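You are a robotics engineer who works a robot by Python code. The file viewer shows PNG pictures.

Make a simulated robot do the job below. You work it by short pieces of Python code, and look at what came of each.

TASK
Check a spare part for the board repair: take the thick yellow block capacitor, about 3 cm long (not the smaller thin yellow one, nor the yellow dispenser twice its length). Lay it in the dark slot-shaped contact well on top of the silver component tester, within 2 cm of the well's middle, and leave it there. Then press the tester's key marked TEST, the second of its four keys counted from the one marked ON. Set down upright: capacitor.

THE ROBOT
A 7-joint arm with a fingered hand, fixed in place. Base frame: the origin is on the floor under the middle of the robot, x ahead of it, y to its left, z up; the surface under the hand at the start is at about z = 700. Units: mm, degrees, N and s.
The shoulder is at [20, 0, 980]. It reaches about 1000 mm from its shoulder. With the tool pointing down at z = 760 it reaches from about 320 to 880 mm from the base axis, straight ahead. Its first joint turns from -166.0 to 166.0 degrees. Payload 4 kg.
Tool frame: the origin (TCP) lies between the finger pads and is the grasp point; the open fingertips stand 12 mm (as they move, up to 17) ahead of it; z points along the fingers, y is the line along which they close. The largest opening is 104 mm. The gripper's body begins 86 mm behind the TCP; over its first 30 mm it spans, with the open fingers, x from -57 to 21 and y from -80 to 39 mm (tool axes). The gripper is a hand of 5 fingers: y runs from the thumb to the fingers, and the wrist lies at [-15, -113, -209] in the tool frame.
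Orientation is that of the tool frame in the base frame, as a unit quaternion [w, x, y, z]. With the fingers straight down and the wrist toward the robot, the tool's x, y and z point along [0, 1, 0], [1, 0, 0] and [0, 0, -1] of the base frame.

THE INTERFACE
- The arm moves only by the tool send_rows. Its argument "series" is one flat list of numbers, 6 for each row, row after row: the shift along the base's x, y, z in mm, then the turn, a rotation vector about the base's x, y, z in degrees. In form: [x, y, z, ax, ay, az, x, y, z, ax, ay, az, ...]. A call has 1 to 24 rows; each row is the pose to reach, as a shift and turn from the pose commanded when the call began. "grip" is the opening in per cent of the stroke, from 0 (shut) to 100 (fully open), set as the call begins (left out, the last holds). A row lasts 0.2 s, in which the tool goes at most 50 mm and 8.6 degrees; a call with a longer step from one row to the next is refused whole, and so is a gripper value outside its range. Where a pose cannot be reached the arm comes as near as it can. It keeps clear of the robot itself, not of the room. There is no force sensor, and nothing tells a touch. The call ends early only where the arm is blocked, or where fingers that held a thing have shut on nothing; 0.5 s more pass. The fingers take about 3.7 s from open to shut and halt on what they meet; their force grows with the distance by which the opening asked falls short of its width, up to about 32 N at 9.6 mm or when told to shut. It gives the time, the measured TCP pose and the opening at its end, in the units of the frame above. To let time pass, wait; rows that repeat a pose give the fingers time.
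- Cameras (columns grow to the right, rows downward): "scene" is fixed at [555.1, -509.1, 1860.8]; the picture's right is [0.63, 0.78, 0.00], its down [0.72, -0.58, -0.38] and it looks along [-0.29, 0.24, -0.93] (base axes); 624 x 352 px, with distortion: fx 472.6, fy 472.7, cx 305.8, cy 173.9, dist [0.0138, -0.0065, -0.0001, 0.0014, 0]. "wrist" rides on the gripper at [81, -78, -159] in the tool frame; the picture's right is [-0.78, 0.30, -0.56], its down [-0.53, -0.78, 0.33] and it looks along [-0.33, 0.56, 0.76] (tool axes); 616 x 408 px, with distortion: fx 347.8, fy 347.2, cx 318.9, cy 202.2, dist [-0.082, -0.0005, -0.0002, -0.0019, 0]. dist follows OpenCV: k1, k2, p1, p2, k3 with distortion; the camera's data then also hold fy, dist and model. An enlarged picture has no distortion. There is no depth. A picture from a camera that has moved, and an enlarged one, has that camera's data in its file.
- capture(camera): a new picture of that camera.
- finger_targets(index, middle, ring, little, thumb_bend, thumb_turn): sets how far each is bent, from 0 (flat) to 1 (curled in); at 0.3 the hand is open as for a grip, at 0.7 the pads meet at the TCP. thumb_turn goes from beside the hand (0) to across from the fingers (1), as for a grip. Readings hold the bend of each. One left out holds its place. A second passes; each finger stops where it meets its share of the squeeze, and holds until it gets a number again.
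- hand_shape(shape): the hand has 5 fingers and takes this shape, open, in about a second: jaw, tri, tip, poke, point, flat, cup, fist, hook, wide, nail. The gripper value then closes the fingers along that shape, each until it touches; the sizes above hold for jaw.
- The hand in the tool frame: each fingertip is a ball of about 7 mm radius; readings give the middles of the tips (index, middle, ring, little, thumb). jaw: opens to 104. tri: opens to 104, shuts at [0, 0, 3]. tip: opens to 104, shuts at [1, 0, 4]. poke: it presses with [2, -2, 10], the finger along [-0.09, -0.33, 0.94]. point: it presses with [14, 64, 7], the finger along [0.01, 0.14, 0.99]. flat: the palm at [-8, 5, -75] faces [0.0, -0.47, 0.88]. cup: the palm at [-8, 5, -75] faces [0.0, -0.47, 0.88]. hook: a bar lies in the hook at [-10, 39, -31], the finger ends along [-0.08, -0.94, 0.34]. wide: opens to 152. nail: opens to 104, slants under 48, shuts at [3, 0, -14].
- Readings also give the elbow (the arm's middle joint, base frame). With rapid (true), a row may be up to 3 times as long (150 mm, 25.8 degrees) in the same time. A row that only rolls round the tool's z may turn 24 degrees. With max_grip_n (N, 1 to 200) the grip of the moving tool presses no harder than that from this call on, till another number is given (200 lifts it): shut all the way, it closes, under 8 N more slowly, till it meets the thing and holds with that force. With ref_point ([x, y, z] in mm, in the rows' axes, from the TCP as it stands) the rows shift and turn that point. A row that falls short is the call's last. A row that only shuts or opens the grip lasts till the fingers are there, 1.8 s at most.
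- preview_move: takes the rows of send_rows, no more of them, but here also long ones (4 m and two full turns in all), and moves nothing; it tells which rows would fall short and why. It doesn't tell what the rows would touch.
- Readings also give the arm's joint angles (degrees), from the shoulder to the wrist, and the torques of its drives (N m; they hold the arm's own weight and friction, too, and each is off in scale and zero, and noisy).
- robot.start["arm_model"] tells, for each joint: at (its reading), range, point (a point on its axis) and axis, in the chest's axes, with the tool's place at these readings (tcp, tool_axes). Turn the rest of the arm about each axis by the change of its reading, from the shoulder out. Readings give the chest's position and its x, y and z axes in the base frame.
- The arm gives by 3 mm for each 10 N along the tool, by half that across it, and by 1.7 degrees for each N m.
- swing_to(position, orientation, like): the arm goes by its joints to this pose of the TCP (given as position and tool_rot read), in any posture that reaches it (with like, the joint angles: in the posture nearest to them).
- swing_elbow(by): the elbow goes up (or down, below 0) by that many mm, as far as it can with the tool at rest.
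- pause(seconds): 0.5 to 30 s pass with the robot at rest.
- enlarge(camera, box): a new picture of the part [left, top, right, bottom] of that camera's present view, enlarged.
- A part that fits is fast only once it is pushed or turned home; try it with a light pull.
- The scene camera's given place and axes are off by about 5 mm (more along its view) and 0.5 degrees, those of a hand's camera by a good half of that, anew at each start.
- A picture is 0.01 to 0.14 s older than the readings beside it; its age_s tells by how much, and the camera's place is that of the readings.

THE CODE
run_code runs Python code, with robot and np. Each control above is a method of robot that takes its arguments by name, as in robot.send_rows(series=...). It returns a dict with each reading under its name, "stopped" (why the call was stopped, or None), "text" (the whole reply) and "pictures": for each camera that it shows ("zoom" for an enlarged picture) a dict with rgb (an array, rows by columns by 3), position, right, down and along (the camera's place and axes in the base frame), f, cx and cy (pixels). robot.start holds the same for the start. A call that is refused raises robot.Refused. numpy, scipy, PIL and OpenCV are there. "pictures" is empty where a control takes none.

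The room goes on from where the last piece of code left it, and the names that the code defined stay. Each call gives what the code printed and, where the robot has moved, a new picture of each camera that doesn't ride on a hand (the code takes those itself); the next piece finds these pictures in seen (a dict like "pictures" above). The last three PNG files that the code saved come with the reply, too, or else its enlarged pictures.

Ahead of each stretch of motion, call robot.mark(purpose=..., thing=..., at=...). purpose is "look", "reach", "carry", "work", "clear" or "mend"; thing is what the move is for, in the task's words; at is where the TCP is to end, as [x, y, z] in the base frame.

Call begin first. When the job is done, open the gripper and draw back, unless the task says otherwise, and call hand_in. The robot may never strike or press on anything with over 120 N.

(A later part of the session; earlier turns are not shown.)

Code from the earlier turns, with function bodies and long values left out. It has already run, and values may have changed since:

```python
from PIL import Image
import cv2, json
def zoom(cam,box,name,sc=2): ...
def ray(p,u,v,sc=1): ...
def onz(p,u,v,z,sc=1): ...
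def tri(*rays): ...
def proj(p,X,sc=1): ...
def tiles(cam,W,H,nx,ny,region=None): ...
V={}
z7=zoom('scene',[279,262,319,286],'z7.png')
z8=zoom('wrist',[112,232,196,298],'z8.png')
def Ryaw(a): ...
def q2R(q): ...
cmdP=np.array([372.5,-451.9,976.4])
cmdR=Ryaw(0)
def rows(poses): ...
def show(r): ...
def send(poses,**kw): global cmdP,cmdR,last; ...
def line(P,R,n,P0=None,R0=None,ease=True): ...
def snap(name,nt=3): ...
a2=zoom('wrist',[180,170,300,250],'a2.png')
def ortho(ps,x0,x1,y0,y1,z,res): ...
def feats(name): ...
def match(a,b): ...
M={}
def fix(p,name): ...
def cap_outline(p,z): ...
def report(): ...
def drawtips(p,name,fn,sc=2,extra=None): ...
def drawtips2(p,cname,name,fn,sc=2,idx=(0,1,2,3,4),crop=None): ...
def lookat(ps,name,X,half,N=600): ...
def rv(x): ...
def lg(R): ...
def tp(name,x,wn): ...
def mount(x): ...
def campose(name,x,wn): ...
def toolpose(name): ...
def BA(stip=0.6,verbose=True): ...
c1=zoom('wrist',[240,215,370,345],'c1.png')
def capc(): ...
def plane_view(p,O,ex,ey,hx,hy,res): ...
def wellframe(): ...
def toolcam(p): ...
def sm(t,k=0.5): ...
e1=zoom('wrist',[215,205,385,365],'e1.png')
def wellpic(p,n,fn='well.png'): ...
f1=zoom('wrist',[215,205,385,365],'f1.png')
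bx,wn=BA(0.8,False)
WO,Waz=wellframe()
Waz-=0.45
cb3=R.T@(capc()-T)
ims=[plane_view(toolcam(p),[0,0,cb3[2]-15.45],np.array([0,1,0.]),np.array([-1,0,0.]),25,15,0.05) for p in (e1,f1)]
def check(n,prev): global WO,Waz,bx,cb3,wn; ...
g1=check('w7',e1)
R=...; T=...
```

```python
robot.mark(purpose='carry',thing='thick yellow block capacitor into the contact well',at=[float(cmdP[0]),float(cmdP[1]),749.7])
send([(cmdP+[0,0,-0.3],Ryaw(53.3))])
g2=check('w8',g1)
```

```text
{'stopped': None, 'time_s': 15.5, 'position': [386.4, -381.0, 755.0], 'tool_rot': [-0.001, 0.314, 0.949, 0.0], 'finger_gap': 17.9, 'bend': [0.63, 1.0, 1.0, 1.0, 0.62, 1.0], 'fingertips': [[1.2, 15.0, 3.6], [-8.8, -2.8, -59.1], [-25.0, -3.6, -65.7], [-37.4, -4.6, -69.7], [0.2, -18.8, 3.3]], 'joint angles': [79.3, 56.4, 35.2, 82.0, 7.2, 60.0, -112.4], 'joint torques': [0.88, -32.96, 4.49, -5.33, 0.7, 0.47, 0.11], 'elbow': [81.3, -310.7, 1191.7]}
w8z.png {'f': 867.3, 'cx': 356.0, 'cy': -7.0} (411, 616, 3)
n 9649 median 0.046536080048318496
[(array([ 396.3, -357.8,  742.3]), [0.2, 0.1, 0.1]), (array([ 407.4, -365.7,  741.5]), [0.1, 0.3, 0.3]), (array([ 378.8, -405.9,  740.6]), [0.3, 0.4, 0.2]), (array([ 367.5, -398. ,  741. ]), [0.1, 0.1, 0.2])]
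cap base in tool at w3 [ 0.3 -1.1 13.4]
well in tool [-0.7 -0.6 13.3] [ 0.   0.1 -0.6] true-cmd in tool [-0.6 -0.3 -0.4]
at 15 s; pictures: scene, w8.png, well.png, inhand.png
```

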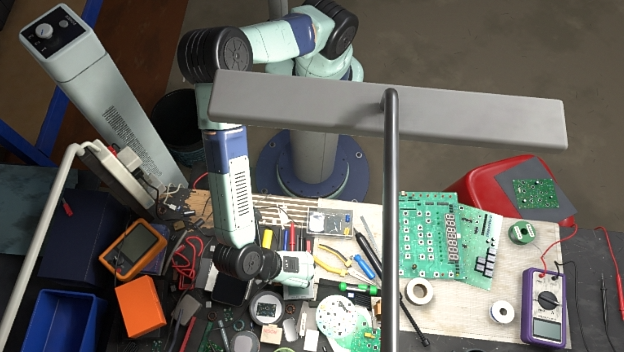

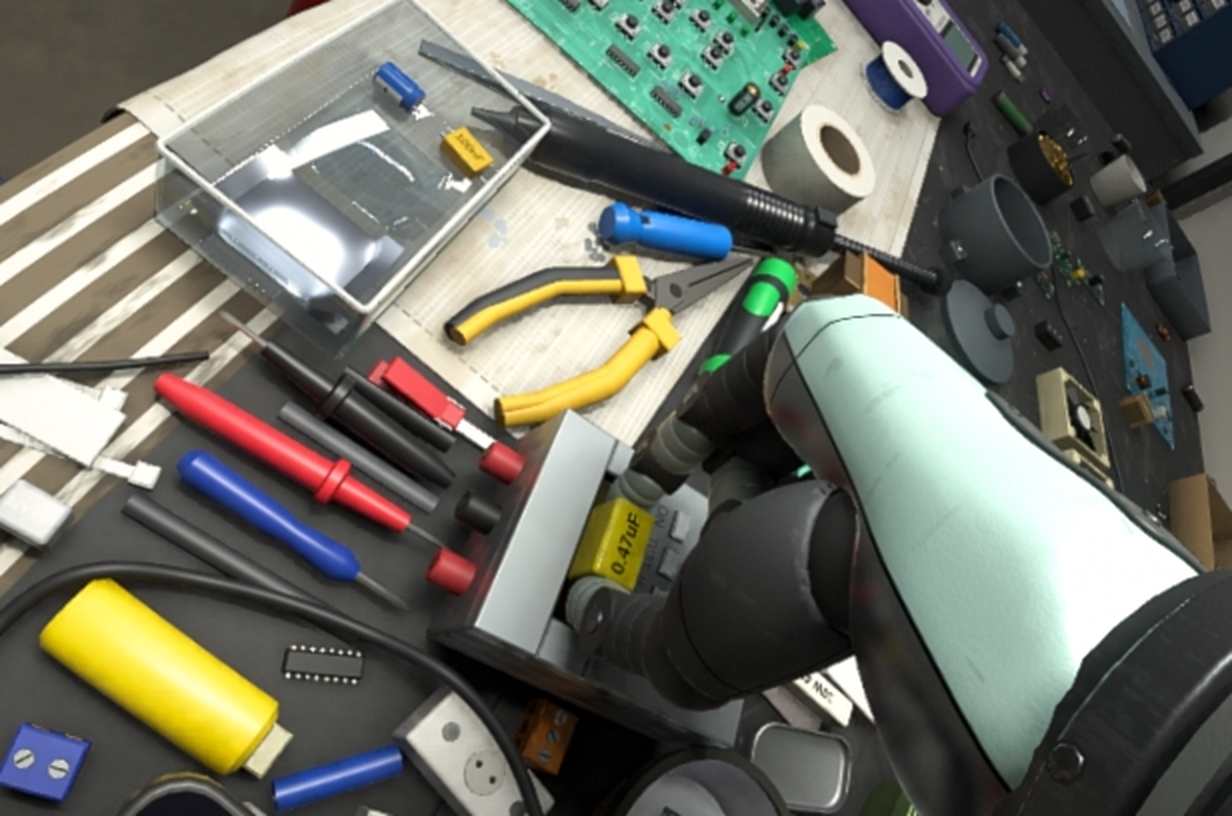

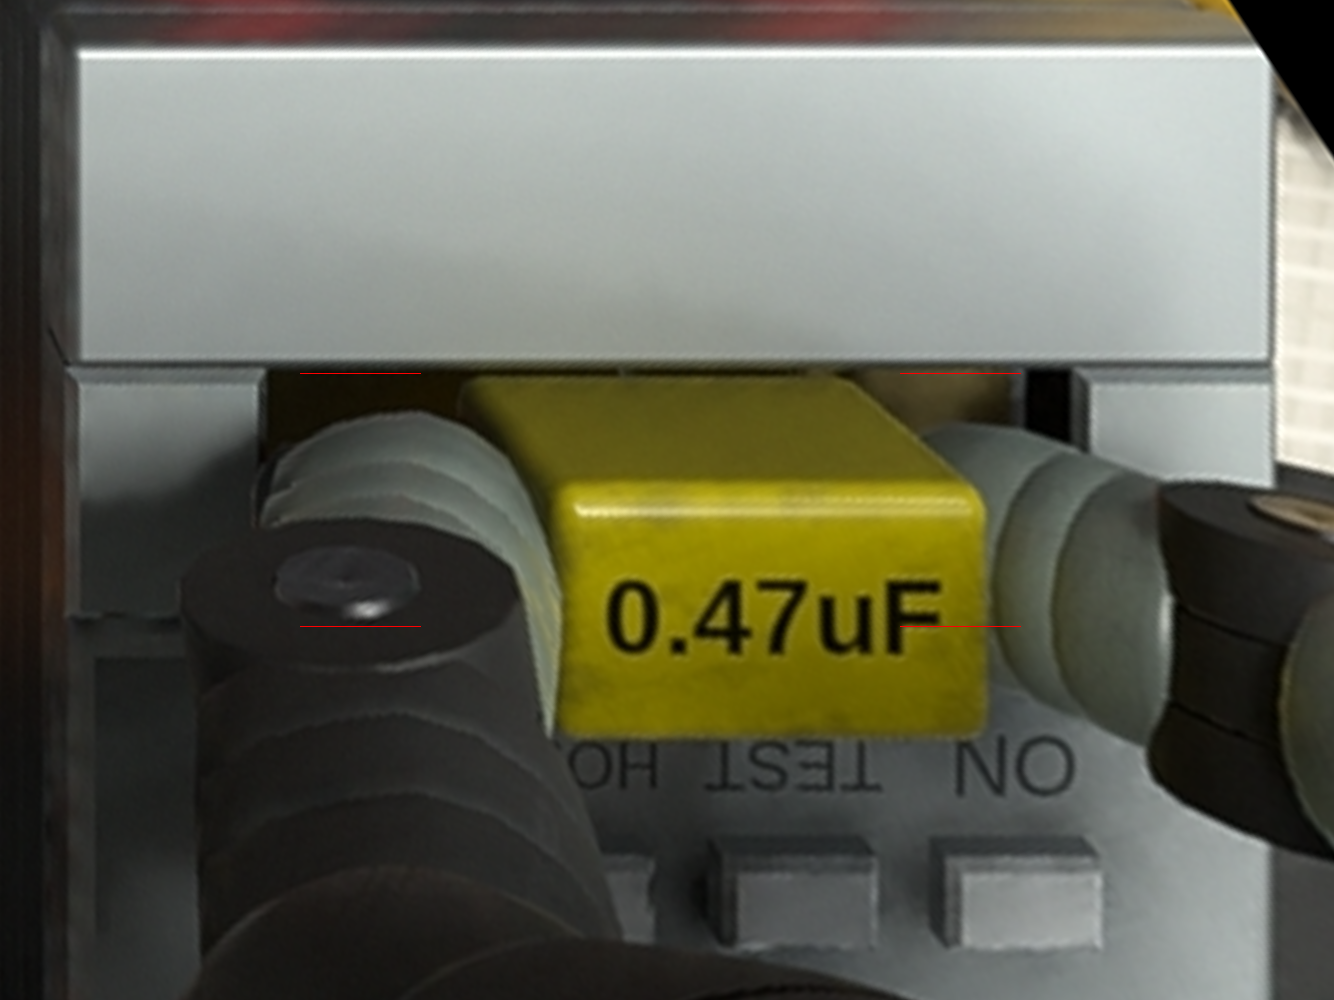

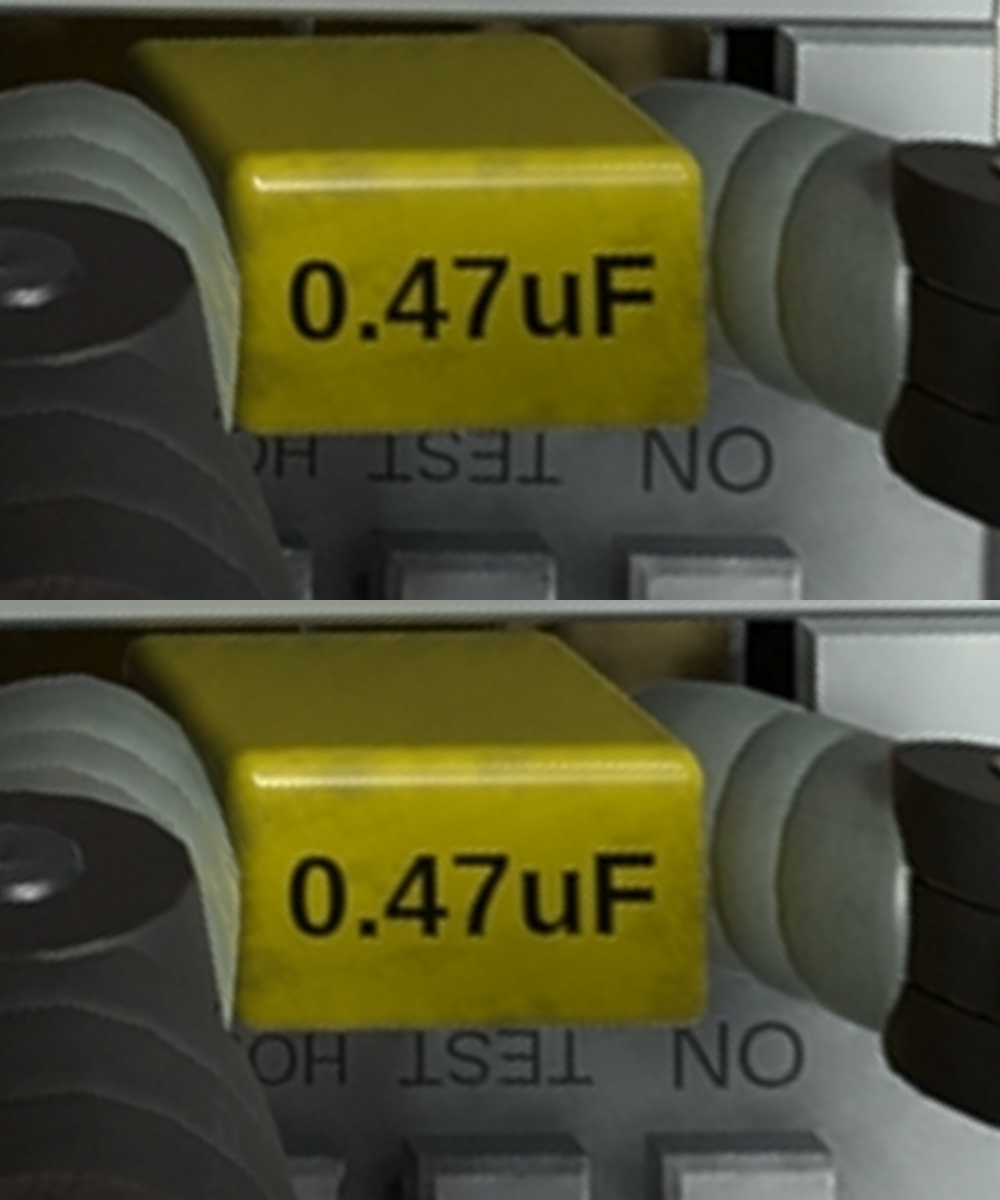

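```python
R=cmdR
send([(cmdP+R@np.array([-0.25,0.2,1.0]),R),(cmdP+R@np.array([-0.3,0.5,3.0]),R)])
g3=check('w9',g2)
```

```text
{'stopped': None, 'time_s': 16.3, 'position': [386.7, -380.4, 752.3], 'tool_rot': [-0.001, 0.314, 0.949, 0.0], 'finger_gap': 17.9, 'bend': [0.63, 1.0, 1.0, 1.0, 0.62, 1.0], 'fingertips': [[1.2, 15.0, 3.6], [-8.8, -2.8, -59.1], [-25.0, -3.6, -65.7], [-37.4, -4.6, -69.7], [0.2, -18.8, 3.3]], 'joint angles': [79.2, 56.6, 35.2, 82.1, 7.2, 59.7, -112.4], 'joint torques': [0.13, -31.17, 4.28, -5.05, 0.62, 0.52, 0.07], 'elbow': [77.9, -310.1, 1189.1]}
w9z.png {'f': 867.3, 'cx': 356.0, 'cy': -7.0} (411, 616, 3)
n 10611 median 0.047469890306113684
[(array([ 396.2, -357.8,  742.3]), [0.2, 0.1, 0.1]), (array([ 407.3, -365.8,  741.5]), [0.1, 0.3, 0.3]), (array([ 378.7, -406. ,  740.6]), [0.3, 0.4, 0.2]), (array([ 367.4, -398. ,  741. ]), [0.1, 0.1, 0.2])]
cap base in tool at w3 [ 0.4 -1.1 13.3]
well in tool [-0.6 -1.7 10.8] [-0.1  0.1 -0.6] true-cmd in tool [-0.3  0.3 -0.8]
at 16 s; pictures: scene, w9.png, well.png, inhand.png
```

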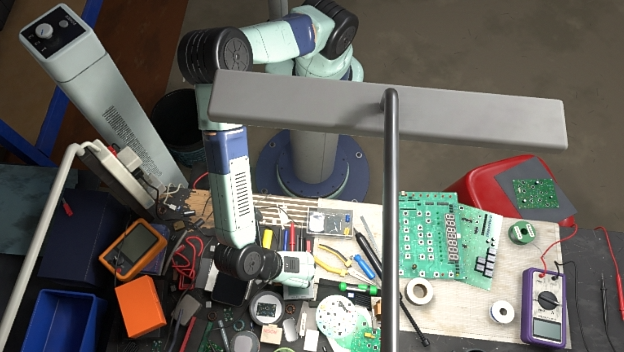

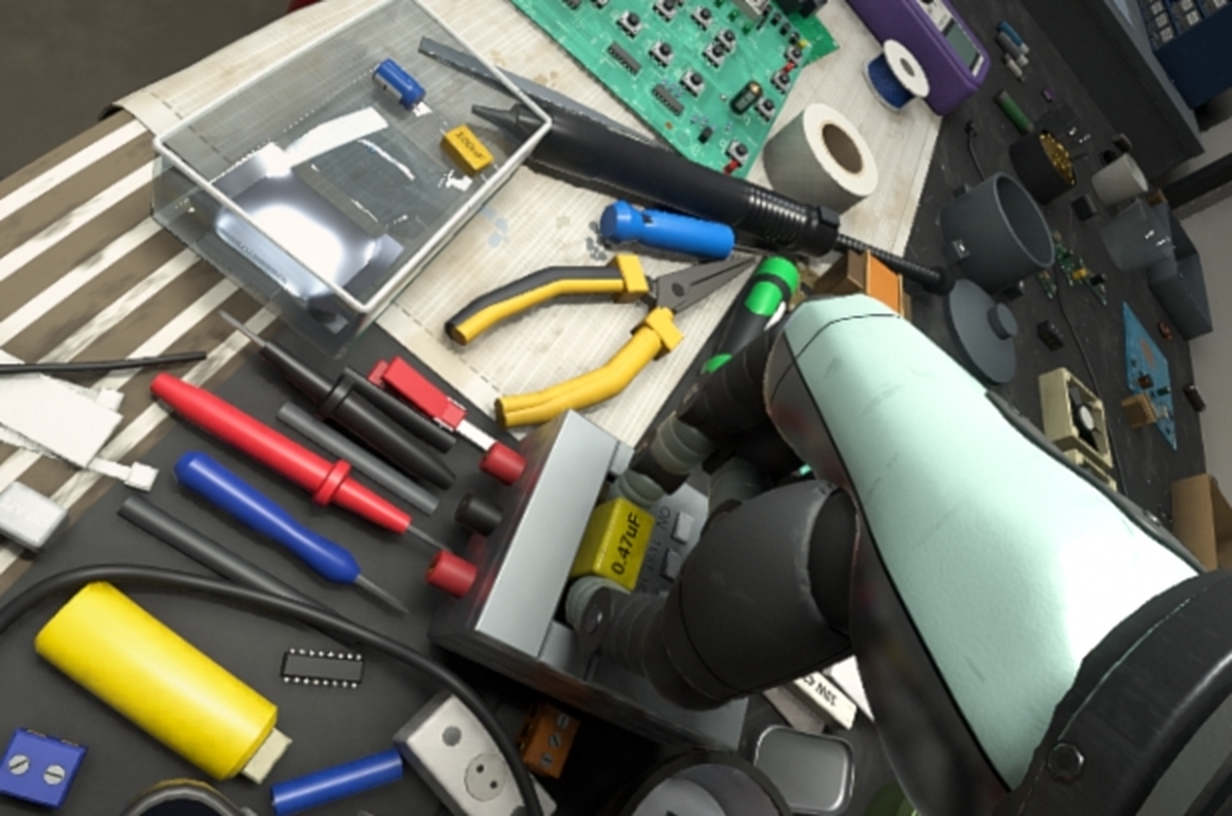

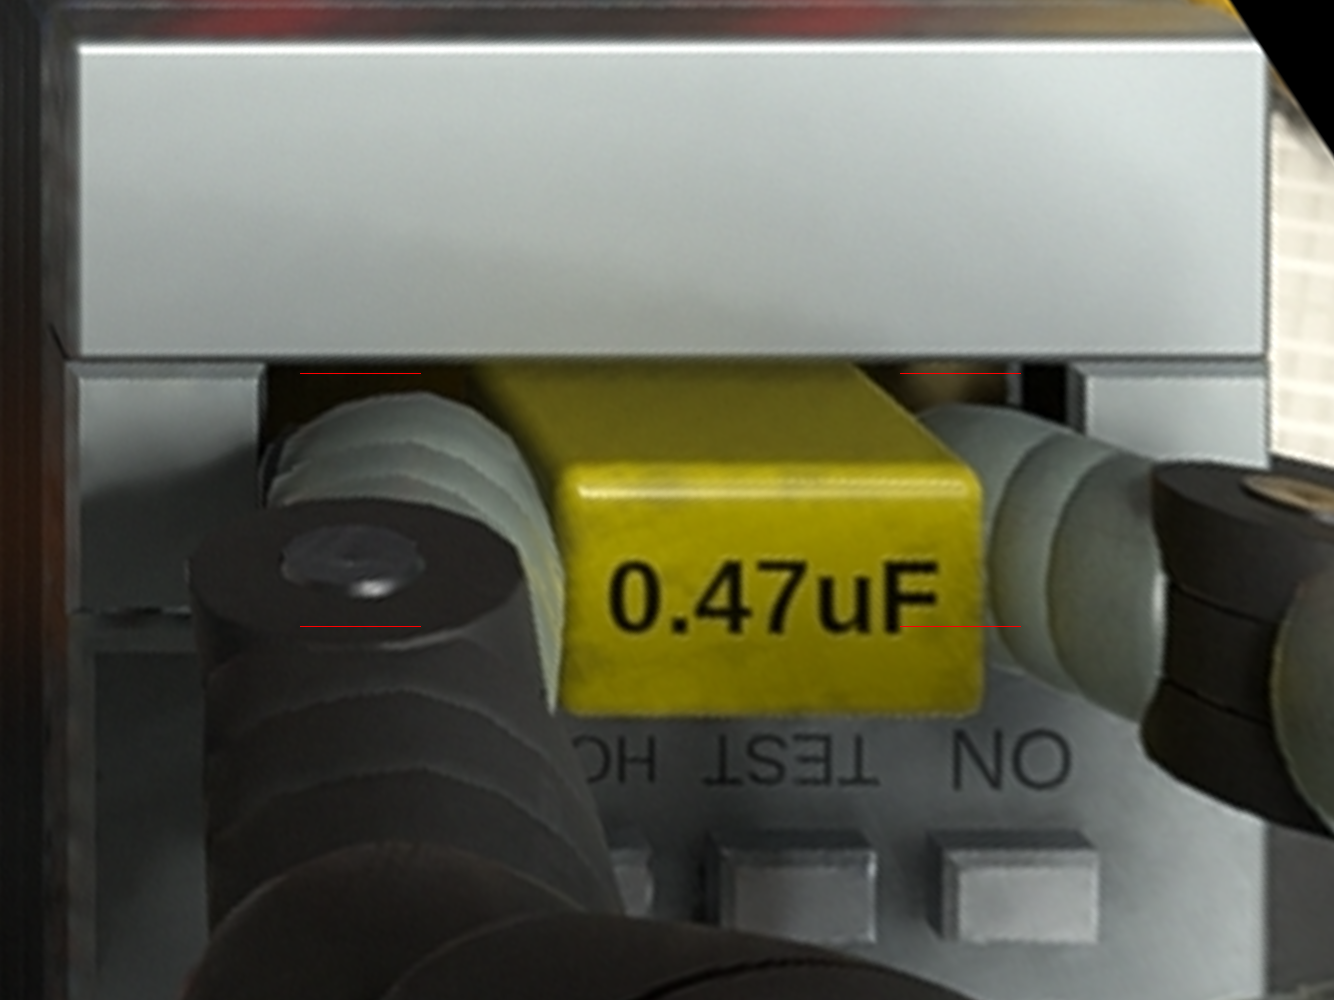

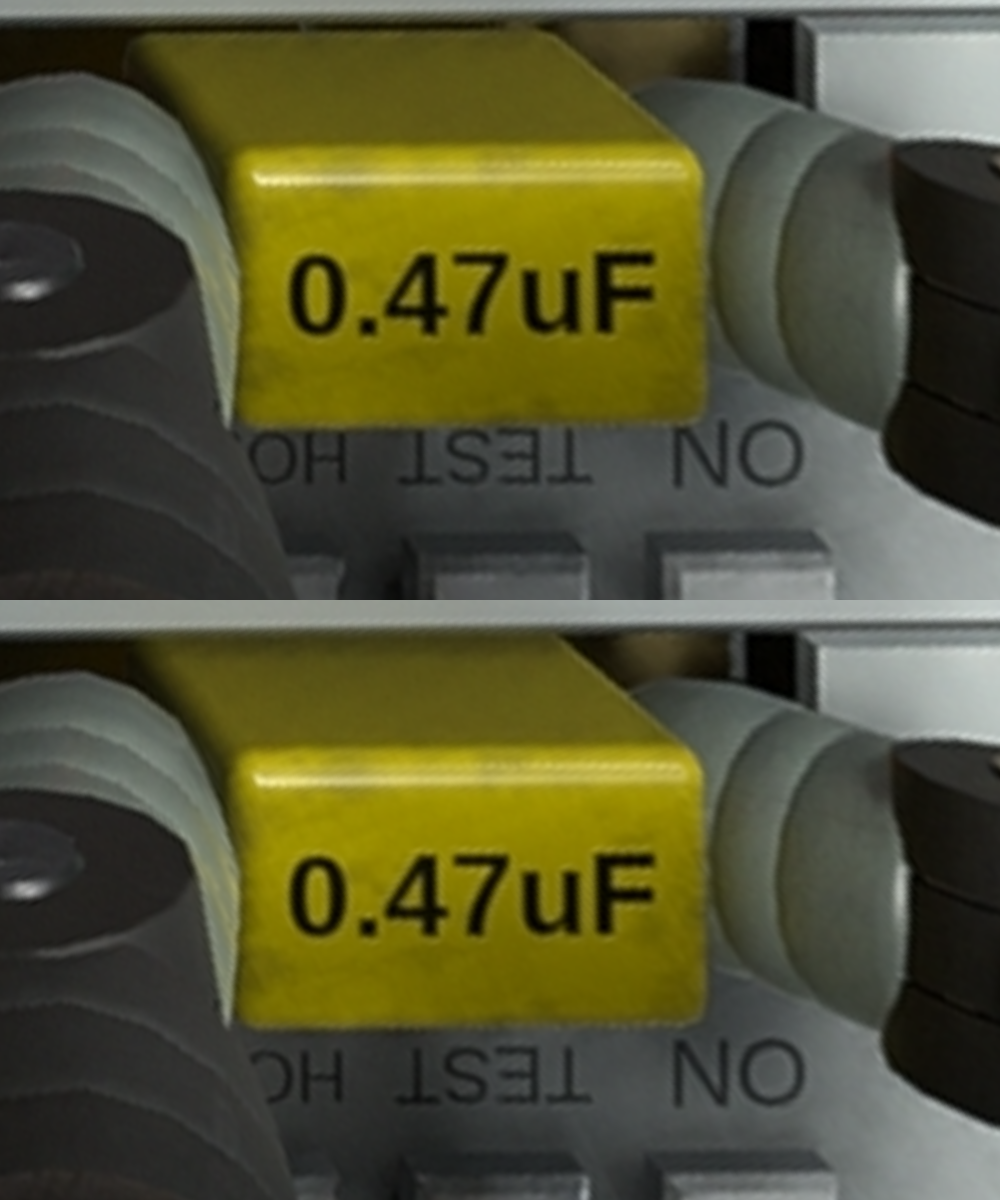

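```python
R=cmdR
send([(cmdP+R@np.array([-0.2,0,2.4]),R)])
h0=zoom('wrist',[215,205,385,365],'h0.png')
robot.mark(purpose='clear',thing='thick yellow block capacitor',at=[float(cmdP[0]),float(cmdP[1]),790])
send([(cmdP,cmdR)],grip=24)
g4=check('w10',h0)
```

```text
{'stopped': None, 'time_s': 16.9, 'position': [387.1, -380.4, 749.6], 'tool_rot': [-0.001, 0.315, 0.949, 0.0], 'finger_gap': 17.9, 'bend': [0.63, 1.0, 1.0, 1.0, 0.62, 1.0], 'fingertips': [[1.2, 15.0, 3.6], [-8.8, -2.8, -59.1], [-25.0, -3.6, -65.7], [-37.4, -4.6, -69.7], [0.2, -18.8, 3.3]], 'joint angles': [79.2, 56.8, 35.1, 82.1, 7.1, 59.5, -112.5], 'joint torques': [0.11, -31.56, 4.46, -5.28, 0.54, 0.45, 0.03], 'elbow': [79.4, -313.8, 1189.5]}
h0.png {'f': 867.3, 'cx': 356.0, 'cy': -7.0} (411, 616, 3)
{'stopped': None, 'time_s': 18.4, 'position': [387.7, -380.5, 749.9], 'tool_rot': [0.001, 0.314, 0.949, 0.0], 'finger_gap': 24.5, 'bend': [0.62, 1.0, 1.0, 1.0, 0.59, 1.0], 'fingertips': [[0.9, 17.4, 3.9], [-8.8, -2.8, -59.1], [-25.0, -3.6, -65.7], [-37.4, -4.6, -69.7], [0.0, -19.8, 2.3]], 'joint angles': [79.2, 56.8, 35.1, 82.1, 7.1, 59.7, -112.5], 'joint torques': [0.61, -30.32, 3.94, -4.98, 0.38, 0.2, 0.06], 'elbow': [79.4, -313.8, 1189.5]}
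w10z.png {'f': 867.3, 'cx': 356.0, 'cy': -7.0} (411, 616, 3)
n 11548 median 0.04811511172877428
[(array([ 396.2, -357.8,  742.4]), [0.2, 0.1, 0.1]), (array([ 407.3, -365.7,  741.5]), [0.1, 0.3, 0.3]), (array([ 378.6, -405.9,  740.7]), [0.3, 0.4, 0.2]), (array([ 367.4, -398. ,  741.1]), [0.1, 0.1, 0.2])]
cap base in tool at w3 [ 0.4 -1.2 13.2]
well in tool [-0.5 -1.7  8.2] [ 0.1  0.  -0.6] true-cmd in tool [-0.2  0.1 -0.8]
at 19 s; pictures: scene, w10.png, well.png, inhand.png
```

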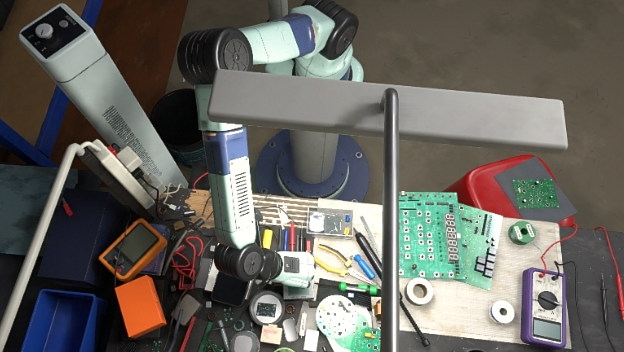

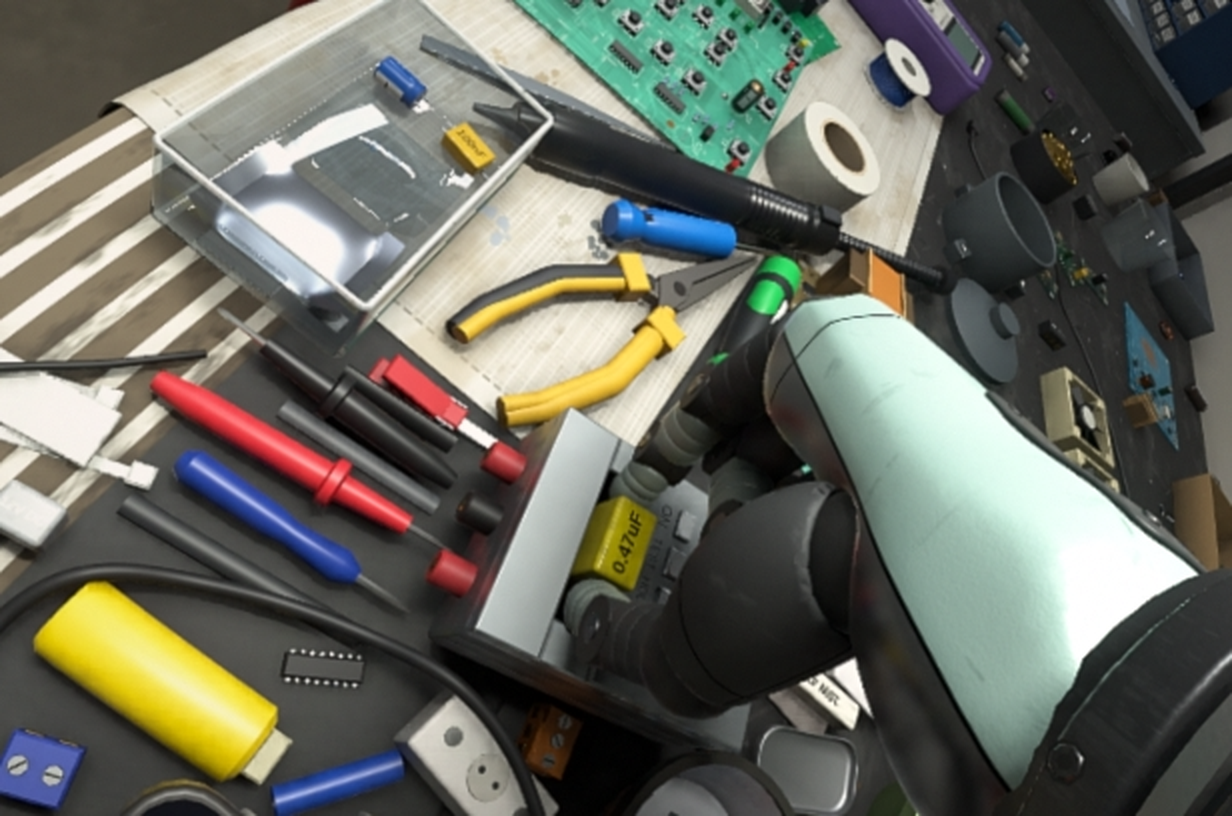

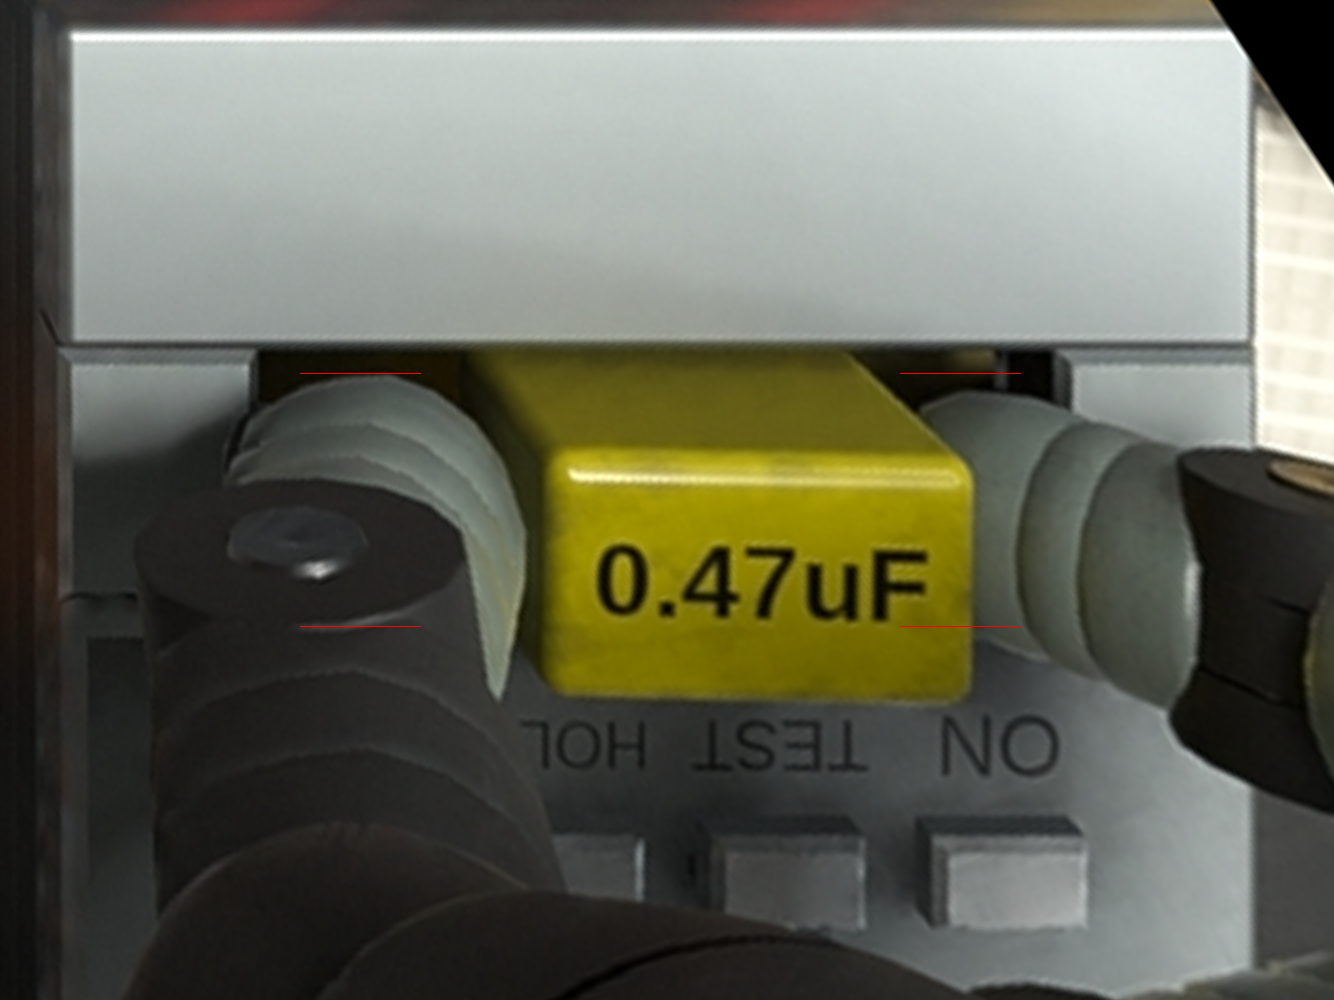

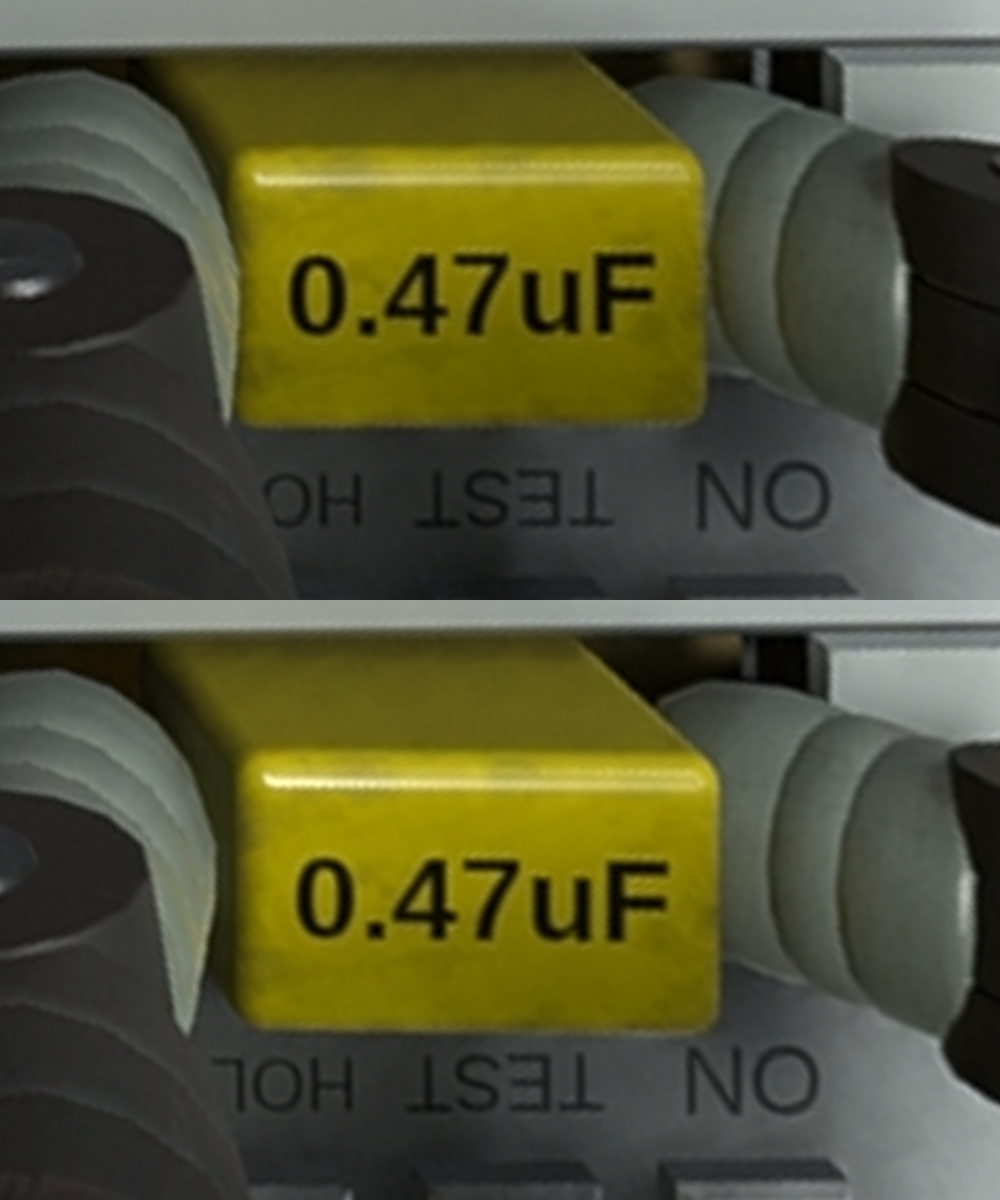

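```python
P0=cmdP.copy(); P3=np.array([411.0,-391.5,782.0])
robot.mark(purpose='clear',thing='thick yellow block capacitor',at=P3.tolist())
d=P3-P0
ps=[(P0+[d[0]*a,d[1]*a,h],cmdR) for a,h in ((0,2),(0,6),(0,13),(0.12,22),(0.45,29),(0.82,d[2]-0.5),(1,d[2]))]
send(ps,grip=32)
robot.mark(purpose='reach',thing="tester's key marked TEST",at=[411,-391.5,754])
last=robot.hand_shape(shape='poke'); show(last)
g5=check('w11',h0)
drawtips2(g5,'w11','w11','p1.png',idx=(0,))
```

```text
{'stopped': None, 'time_s': 20.5, 'position': [411.4, -390.0, 781.3], 'tool_rot': [0.001, 0.314, 0.949, 0.0], 'finger_gap': 32.5, 'bend': [0.57, 0.93, 0.95, 0.96, 0.58, 1.0], 'fingertips': [[-0.5, 24.8, 4.0], [-8.8, -3.8, -48.9], [-25.2, -6.7, -54.4], [-35.6, -8.7, -61.5], [0.2, -25.1, 2.3]], 'joint angles': [76.8, 55.9, 35.5, 77.1, 7.5, 63.9, -109.5], 'joint torques': [-0.34, -32.62, 4.44, -6.05, 0.68, 0.54, 0.08], 'elbow': [91.6, -306.5, 1194.1]}
{'stopped': None, 'time_s': 22.1, 'position': [411.4, -390.3, 781.4], 'tool_rot': [0.0, 0.314, 0.949, 0.0], 'finger_gap': 0.0, 'bend': [0.7, 0.9, 0.93, 0.92, 1.0, 0.96], 'fingertips': [[2.0, 3.6, 4.6], [-9.5, -3.0, -41.4], [-24.4, -7.3, -51.3], [-39.1, -9.0, -56.4], [9.0, 1.1, -38.8]], 'joint angles': [76.9, 55.9, 35.5, 77.1, 7.5, 63.9, -109.5], 'joint torques': [0.33, -33.05, 4.65, -6.43, 0.7, 0.39, 0.07], 'elbow': [90.6, -306.2, 1192.3]}
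w11z.png {'f': 867.3, 'cx': 356.0, 'cy': -7.0} (411, 616, 3)
n 12312 median 0.04696318768439903
[(array([ 396.2, -357.8,  742.3]), [0.2, 0.1, 0.1]), (array([ 407.4, -365.8,  741.4]), [0.1, 0.3, 0.3]), (array([ 378.7, -406. ,  740.6]), [0.3, 0.4, 0.2]), (array([ 367.4, -398. ,  741. ]), [0.1, 0.1, 0.2])]
cap base in tool at w3 [ 0.4 -1.1 13.3]
well in tool [24.3 -7.6 40.6] [-0.  -0.2 -0.6] true-cmd in tool [0.2 1.2 0.2]
0 [[653.3 299.5]]
at 22 s; pictures: scene, well.png, inhand.png, p1.png
```

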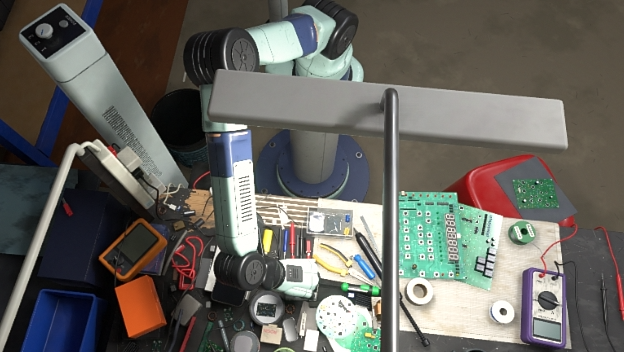

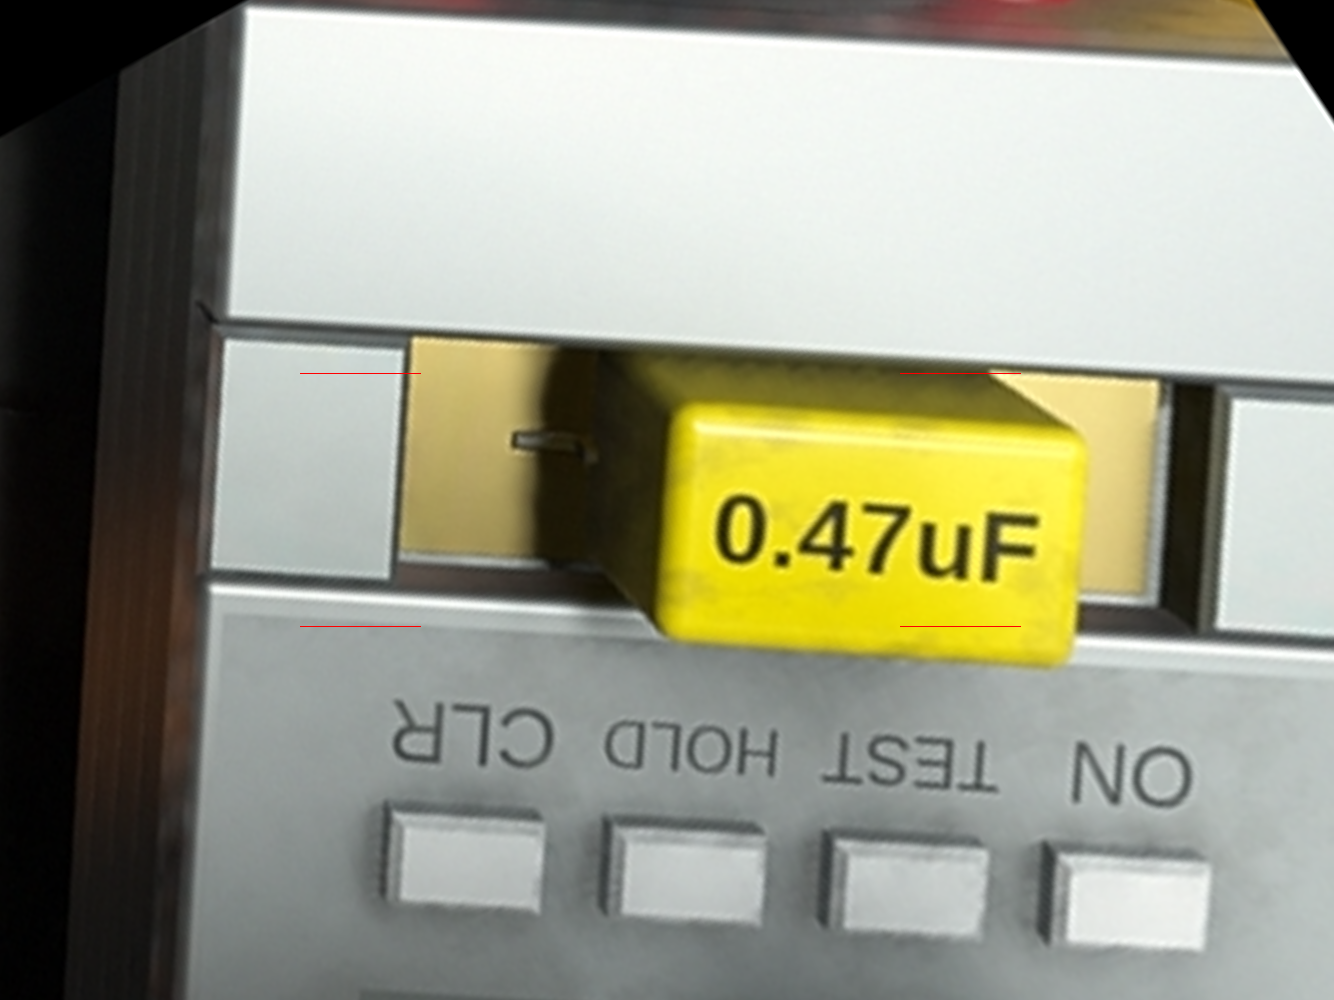

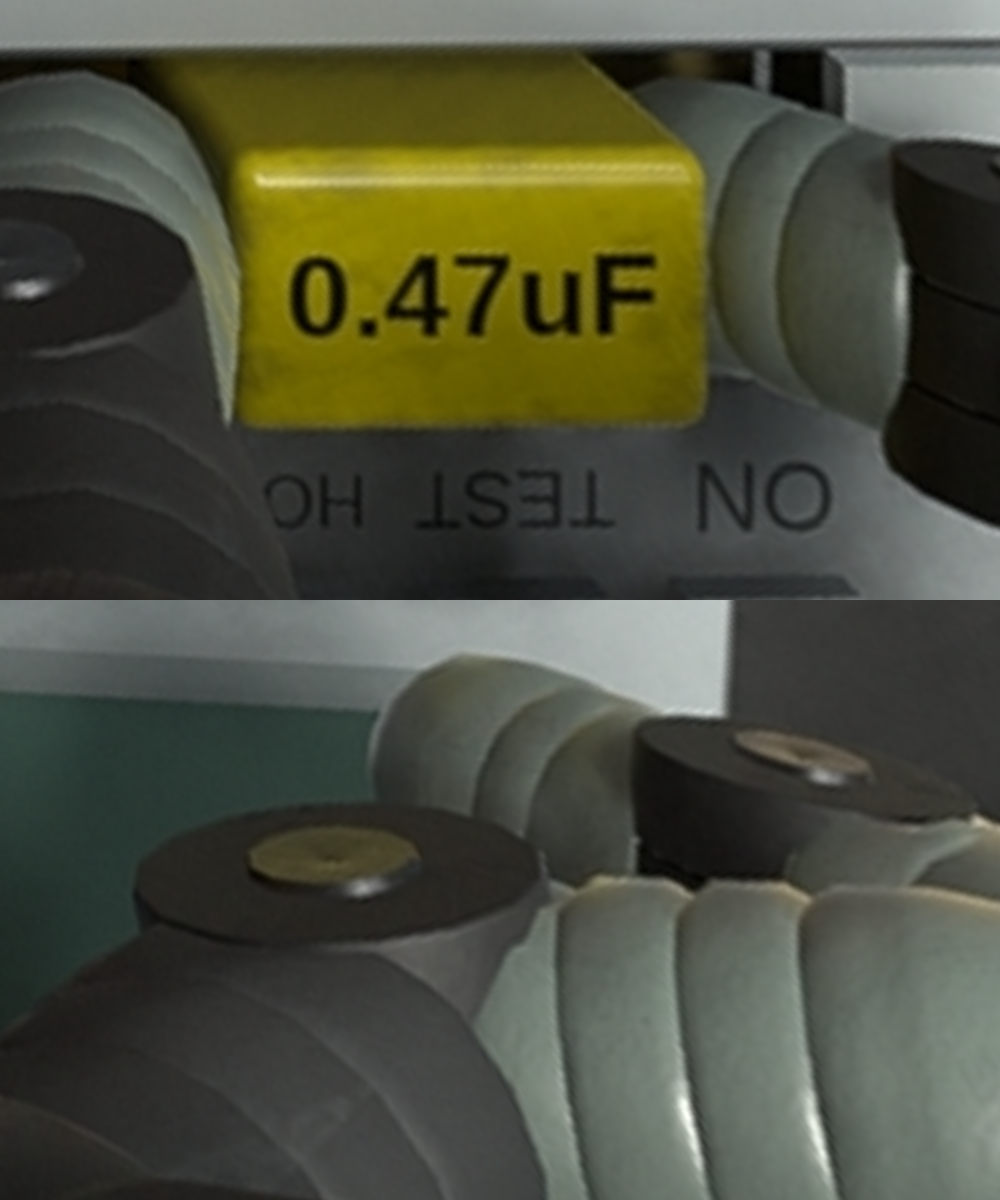

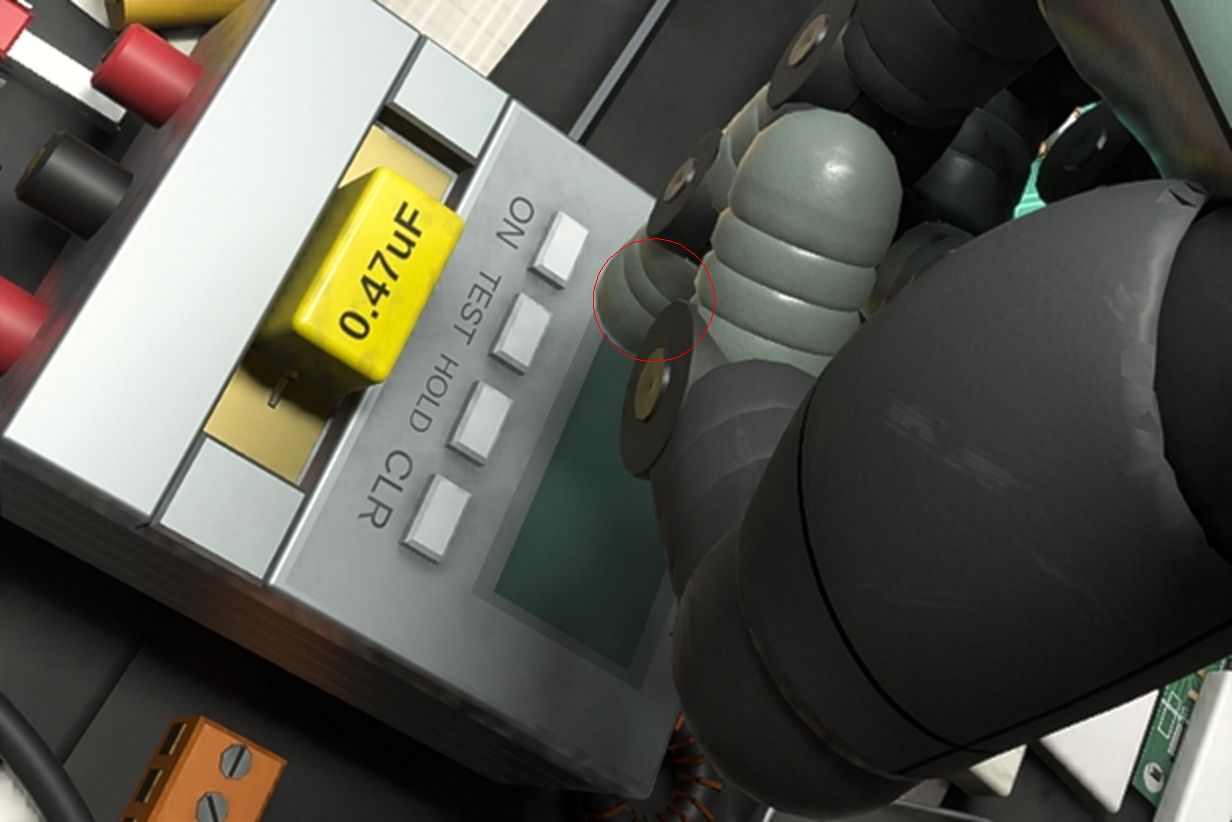

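```python
Kz=tri(ray(fix(z7,'s0'),667,513,2),ray(fix(z8,'w0'),735,246,2),ray(fix(a2,'w1'),739,247,2))[0][2]
keys=[onz(fix(g5,'w11'),*uv,Kz,2) for uv in ((563,248),(525,331),(484,420),(441,516))]
print(Kz,keys,[np.linalg.norm(keys[i]-keys[i+1]) for i in range(3)])
print([np.linalg.norm(onz(fix(z8,'w0'),673,116,Kz,2)-onz(fix(z8,'w0'),859,507,Kz,2))/3])
T,R=toolpose('w11'); tip=np.array(last['fingertips'][0])
dK=keys[1]+[0,0,7]-(T+R@tip); print(dK)
tgt=cmdP+dK+[0,0,4.0]; print(tgt)
robot.mark(purpose='reach',thing="tester's key marked TEST",at=tgt.tolist())
d=tgt-cmdP
send([(cmdP+d*np.array([a,a,b]),cmdR) for a,b in ((0.35,0.18),(0.8,0.5),(1,0.82),(1,1))])
g6=check('w12',h0)
drawtips2(g6,'w12','w12','p1.png',idx=(0,))
T,R=toolpose('w12'); print('key in tool',R.T@(keys[1]-T),last['fingertips'][0])
k1=zoom('wrist',[268,228,348,308],'k1.png')
```

```text
743.5885700760762 [array([ 422.2, -374. ,  743.6]), array([ 413.9, -384. ,  743.6]), array([ 405.5, -394.2,  743.6]), array([ 397.2, -404.4,  743.6])] [np.float64(13.058793462062997), np.float64(13.129083551414553), np.float64(13.14797614151319)]
[np.float64(13.118006211956258)]
[  1.8   2.3 -26.7]
[ 412.8 -389.2  759.3]
{'stopped': None, 'time_s': 23.4, 'position': [413.3, -388.2, 759.7], 'tool_rot': [0.0, 0.314, 0.949, 0.0], 'finger_gap': 0.0, 'bend': [0.71, 0.93, 0.95, 0.96, 1.0, 1.0], 'fingertips': [[4.1, 0.0, 3.3], [-9.6, -4.1, -46.7], [-25.2, -7.1, -54.7], [-37.0, -9.2, -62.3], [6.2, -2.6, -40.8]], 'joint angles': [76.4, 57.9, 35.0, 77.3, 7.1, 61.9, -110.3], 'joint torques': [0.14, -32.64, 4.51, -6.01, 0.6, 0.41, 0.05], 'elbow': [96.2, -310.9, 1182.2]}
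w12z.png {'f': 867.3, 'cx': 356.0, 'cy': -7.0} (411, 616, 3)
n 13034 median 0.04530310541213747
[(array([ 396.3, -357.8,  742.2]), [0.2, 0.1, 0.1]), (array([ 407.4, -365.8,  741.4]), [0.1, 0.3, 0.3]), (array([ 378.7, -406. ,  740.5]), [0.3, 0.4, 0.2]), (array([ 367.5, -398. ,  740.9]), [0.1, 0.1, 0.2])]
cap base in tool at w3 [ 0.3 -1.1 13.4]
well in tool [ 24.3 -10.2  18.6] [-0.  -0.1 -0.6] true-cmd in tool [ 0.3  1.  -0.5]
0 [[634.9 316.3]]
key in tool [ 1.9  3.9 16.2] [4.1, 0.0, 3.3]
k1.png {'f': 1762.1, 'cx': 363.3, 'cy': -131.2} (411, 616, 3)
at 23 s; pictures: scene, inhand.png, p1.png, k1.png
```

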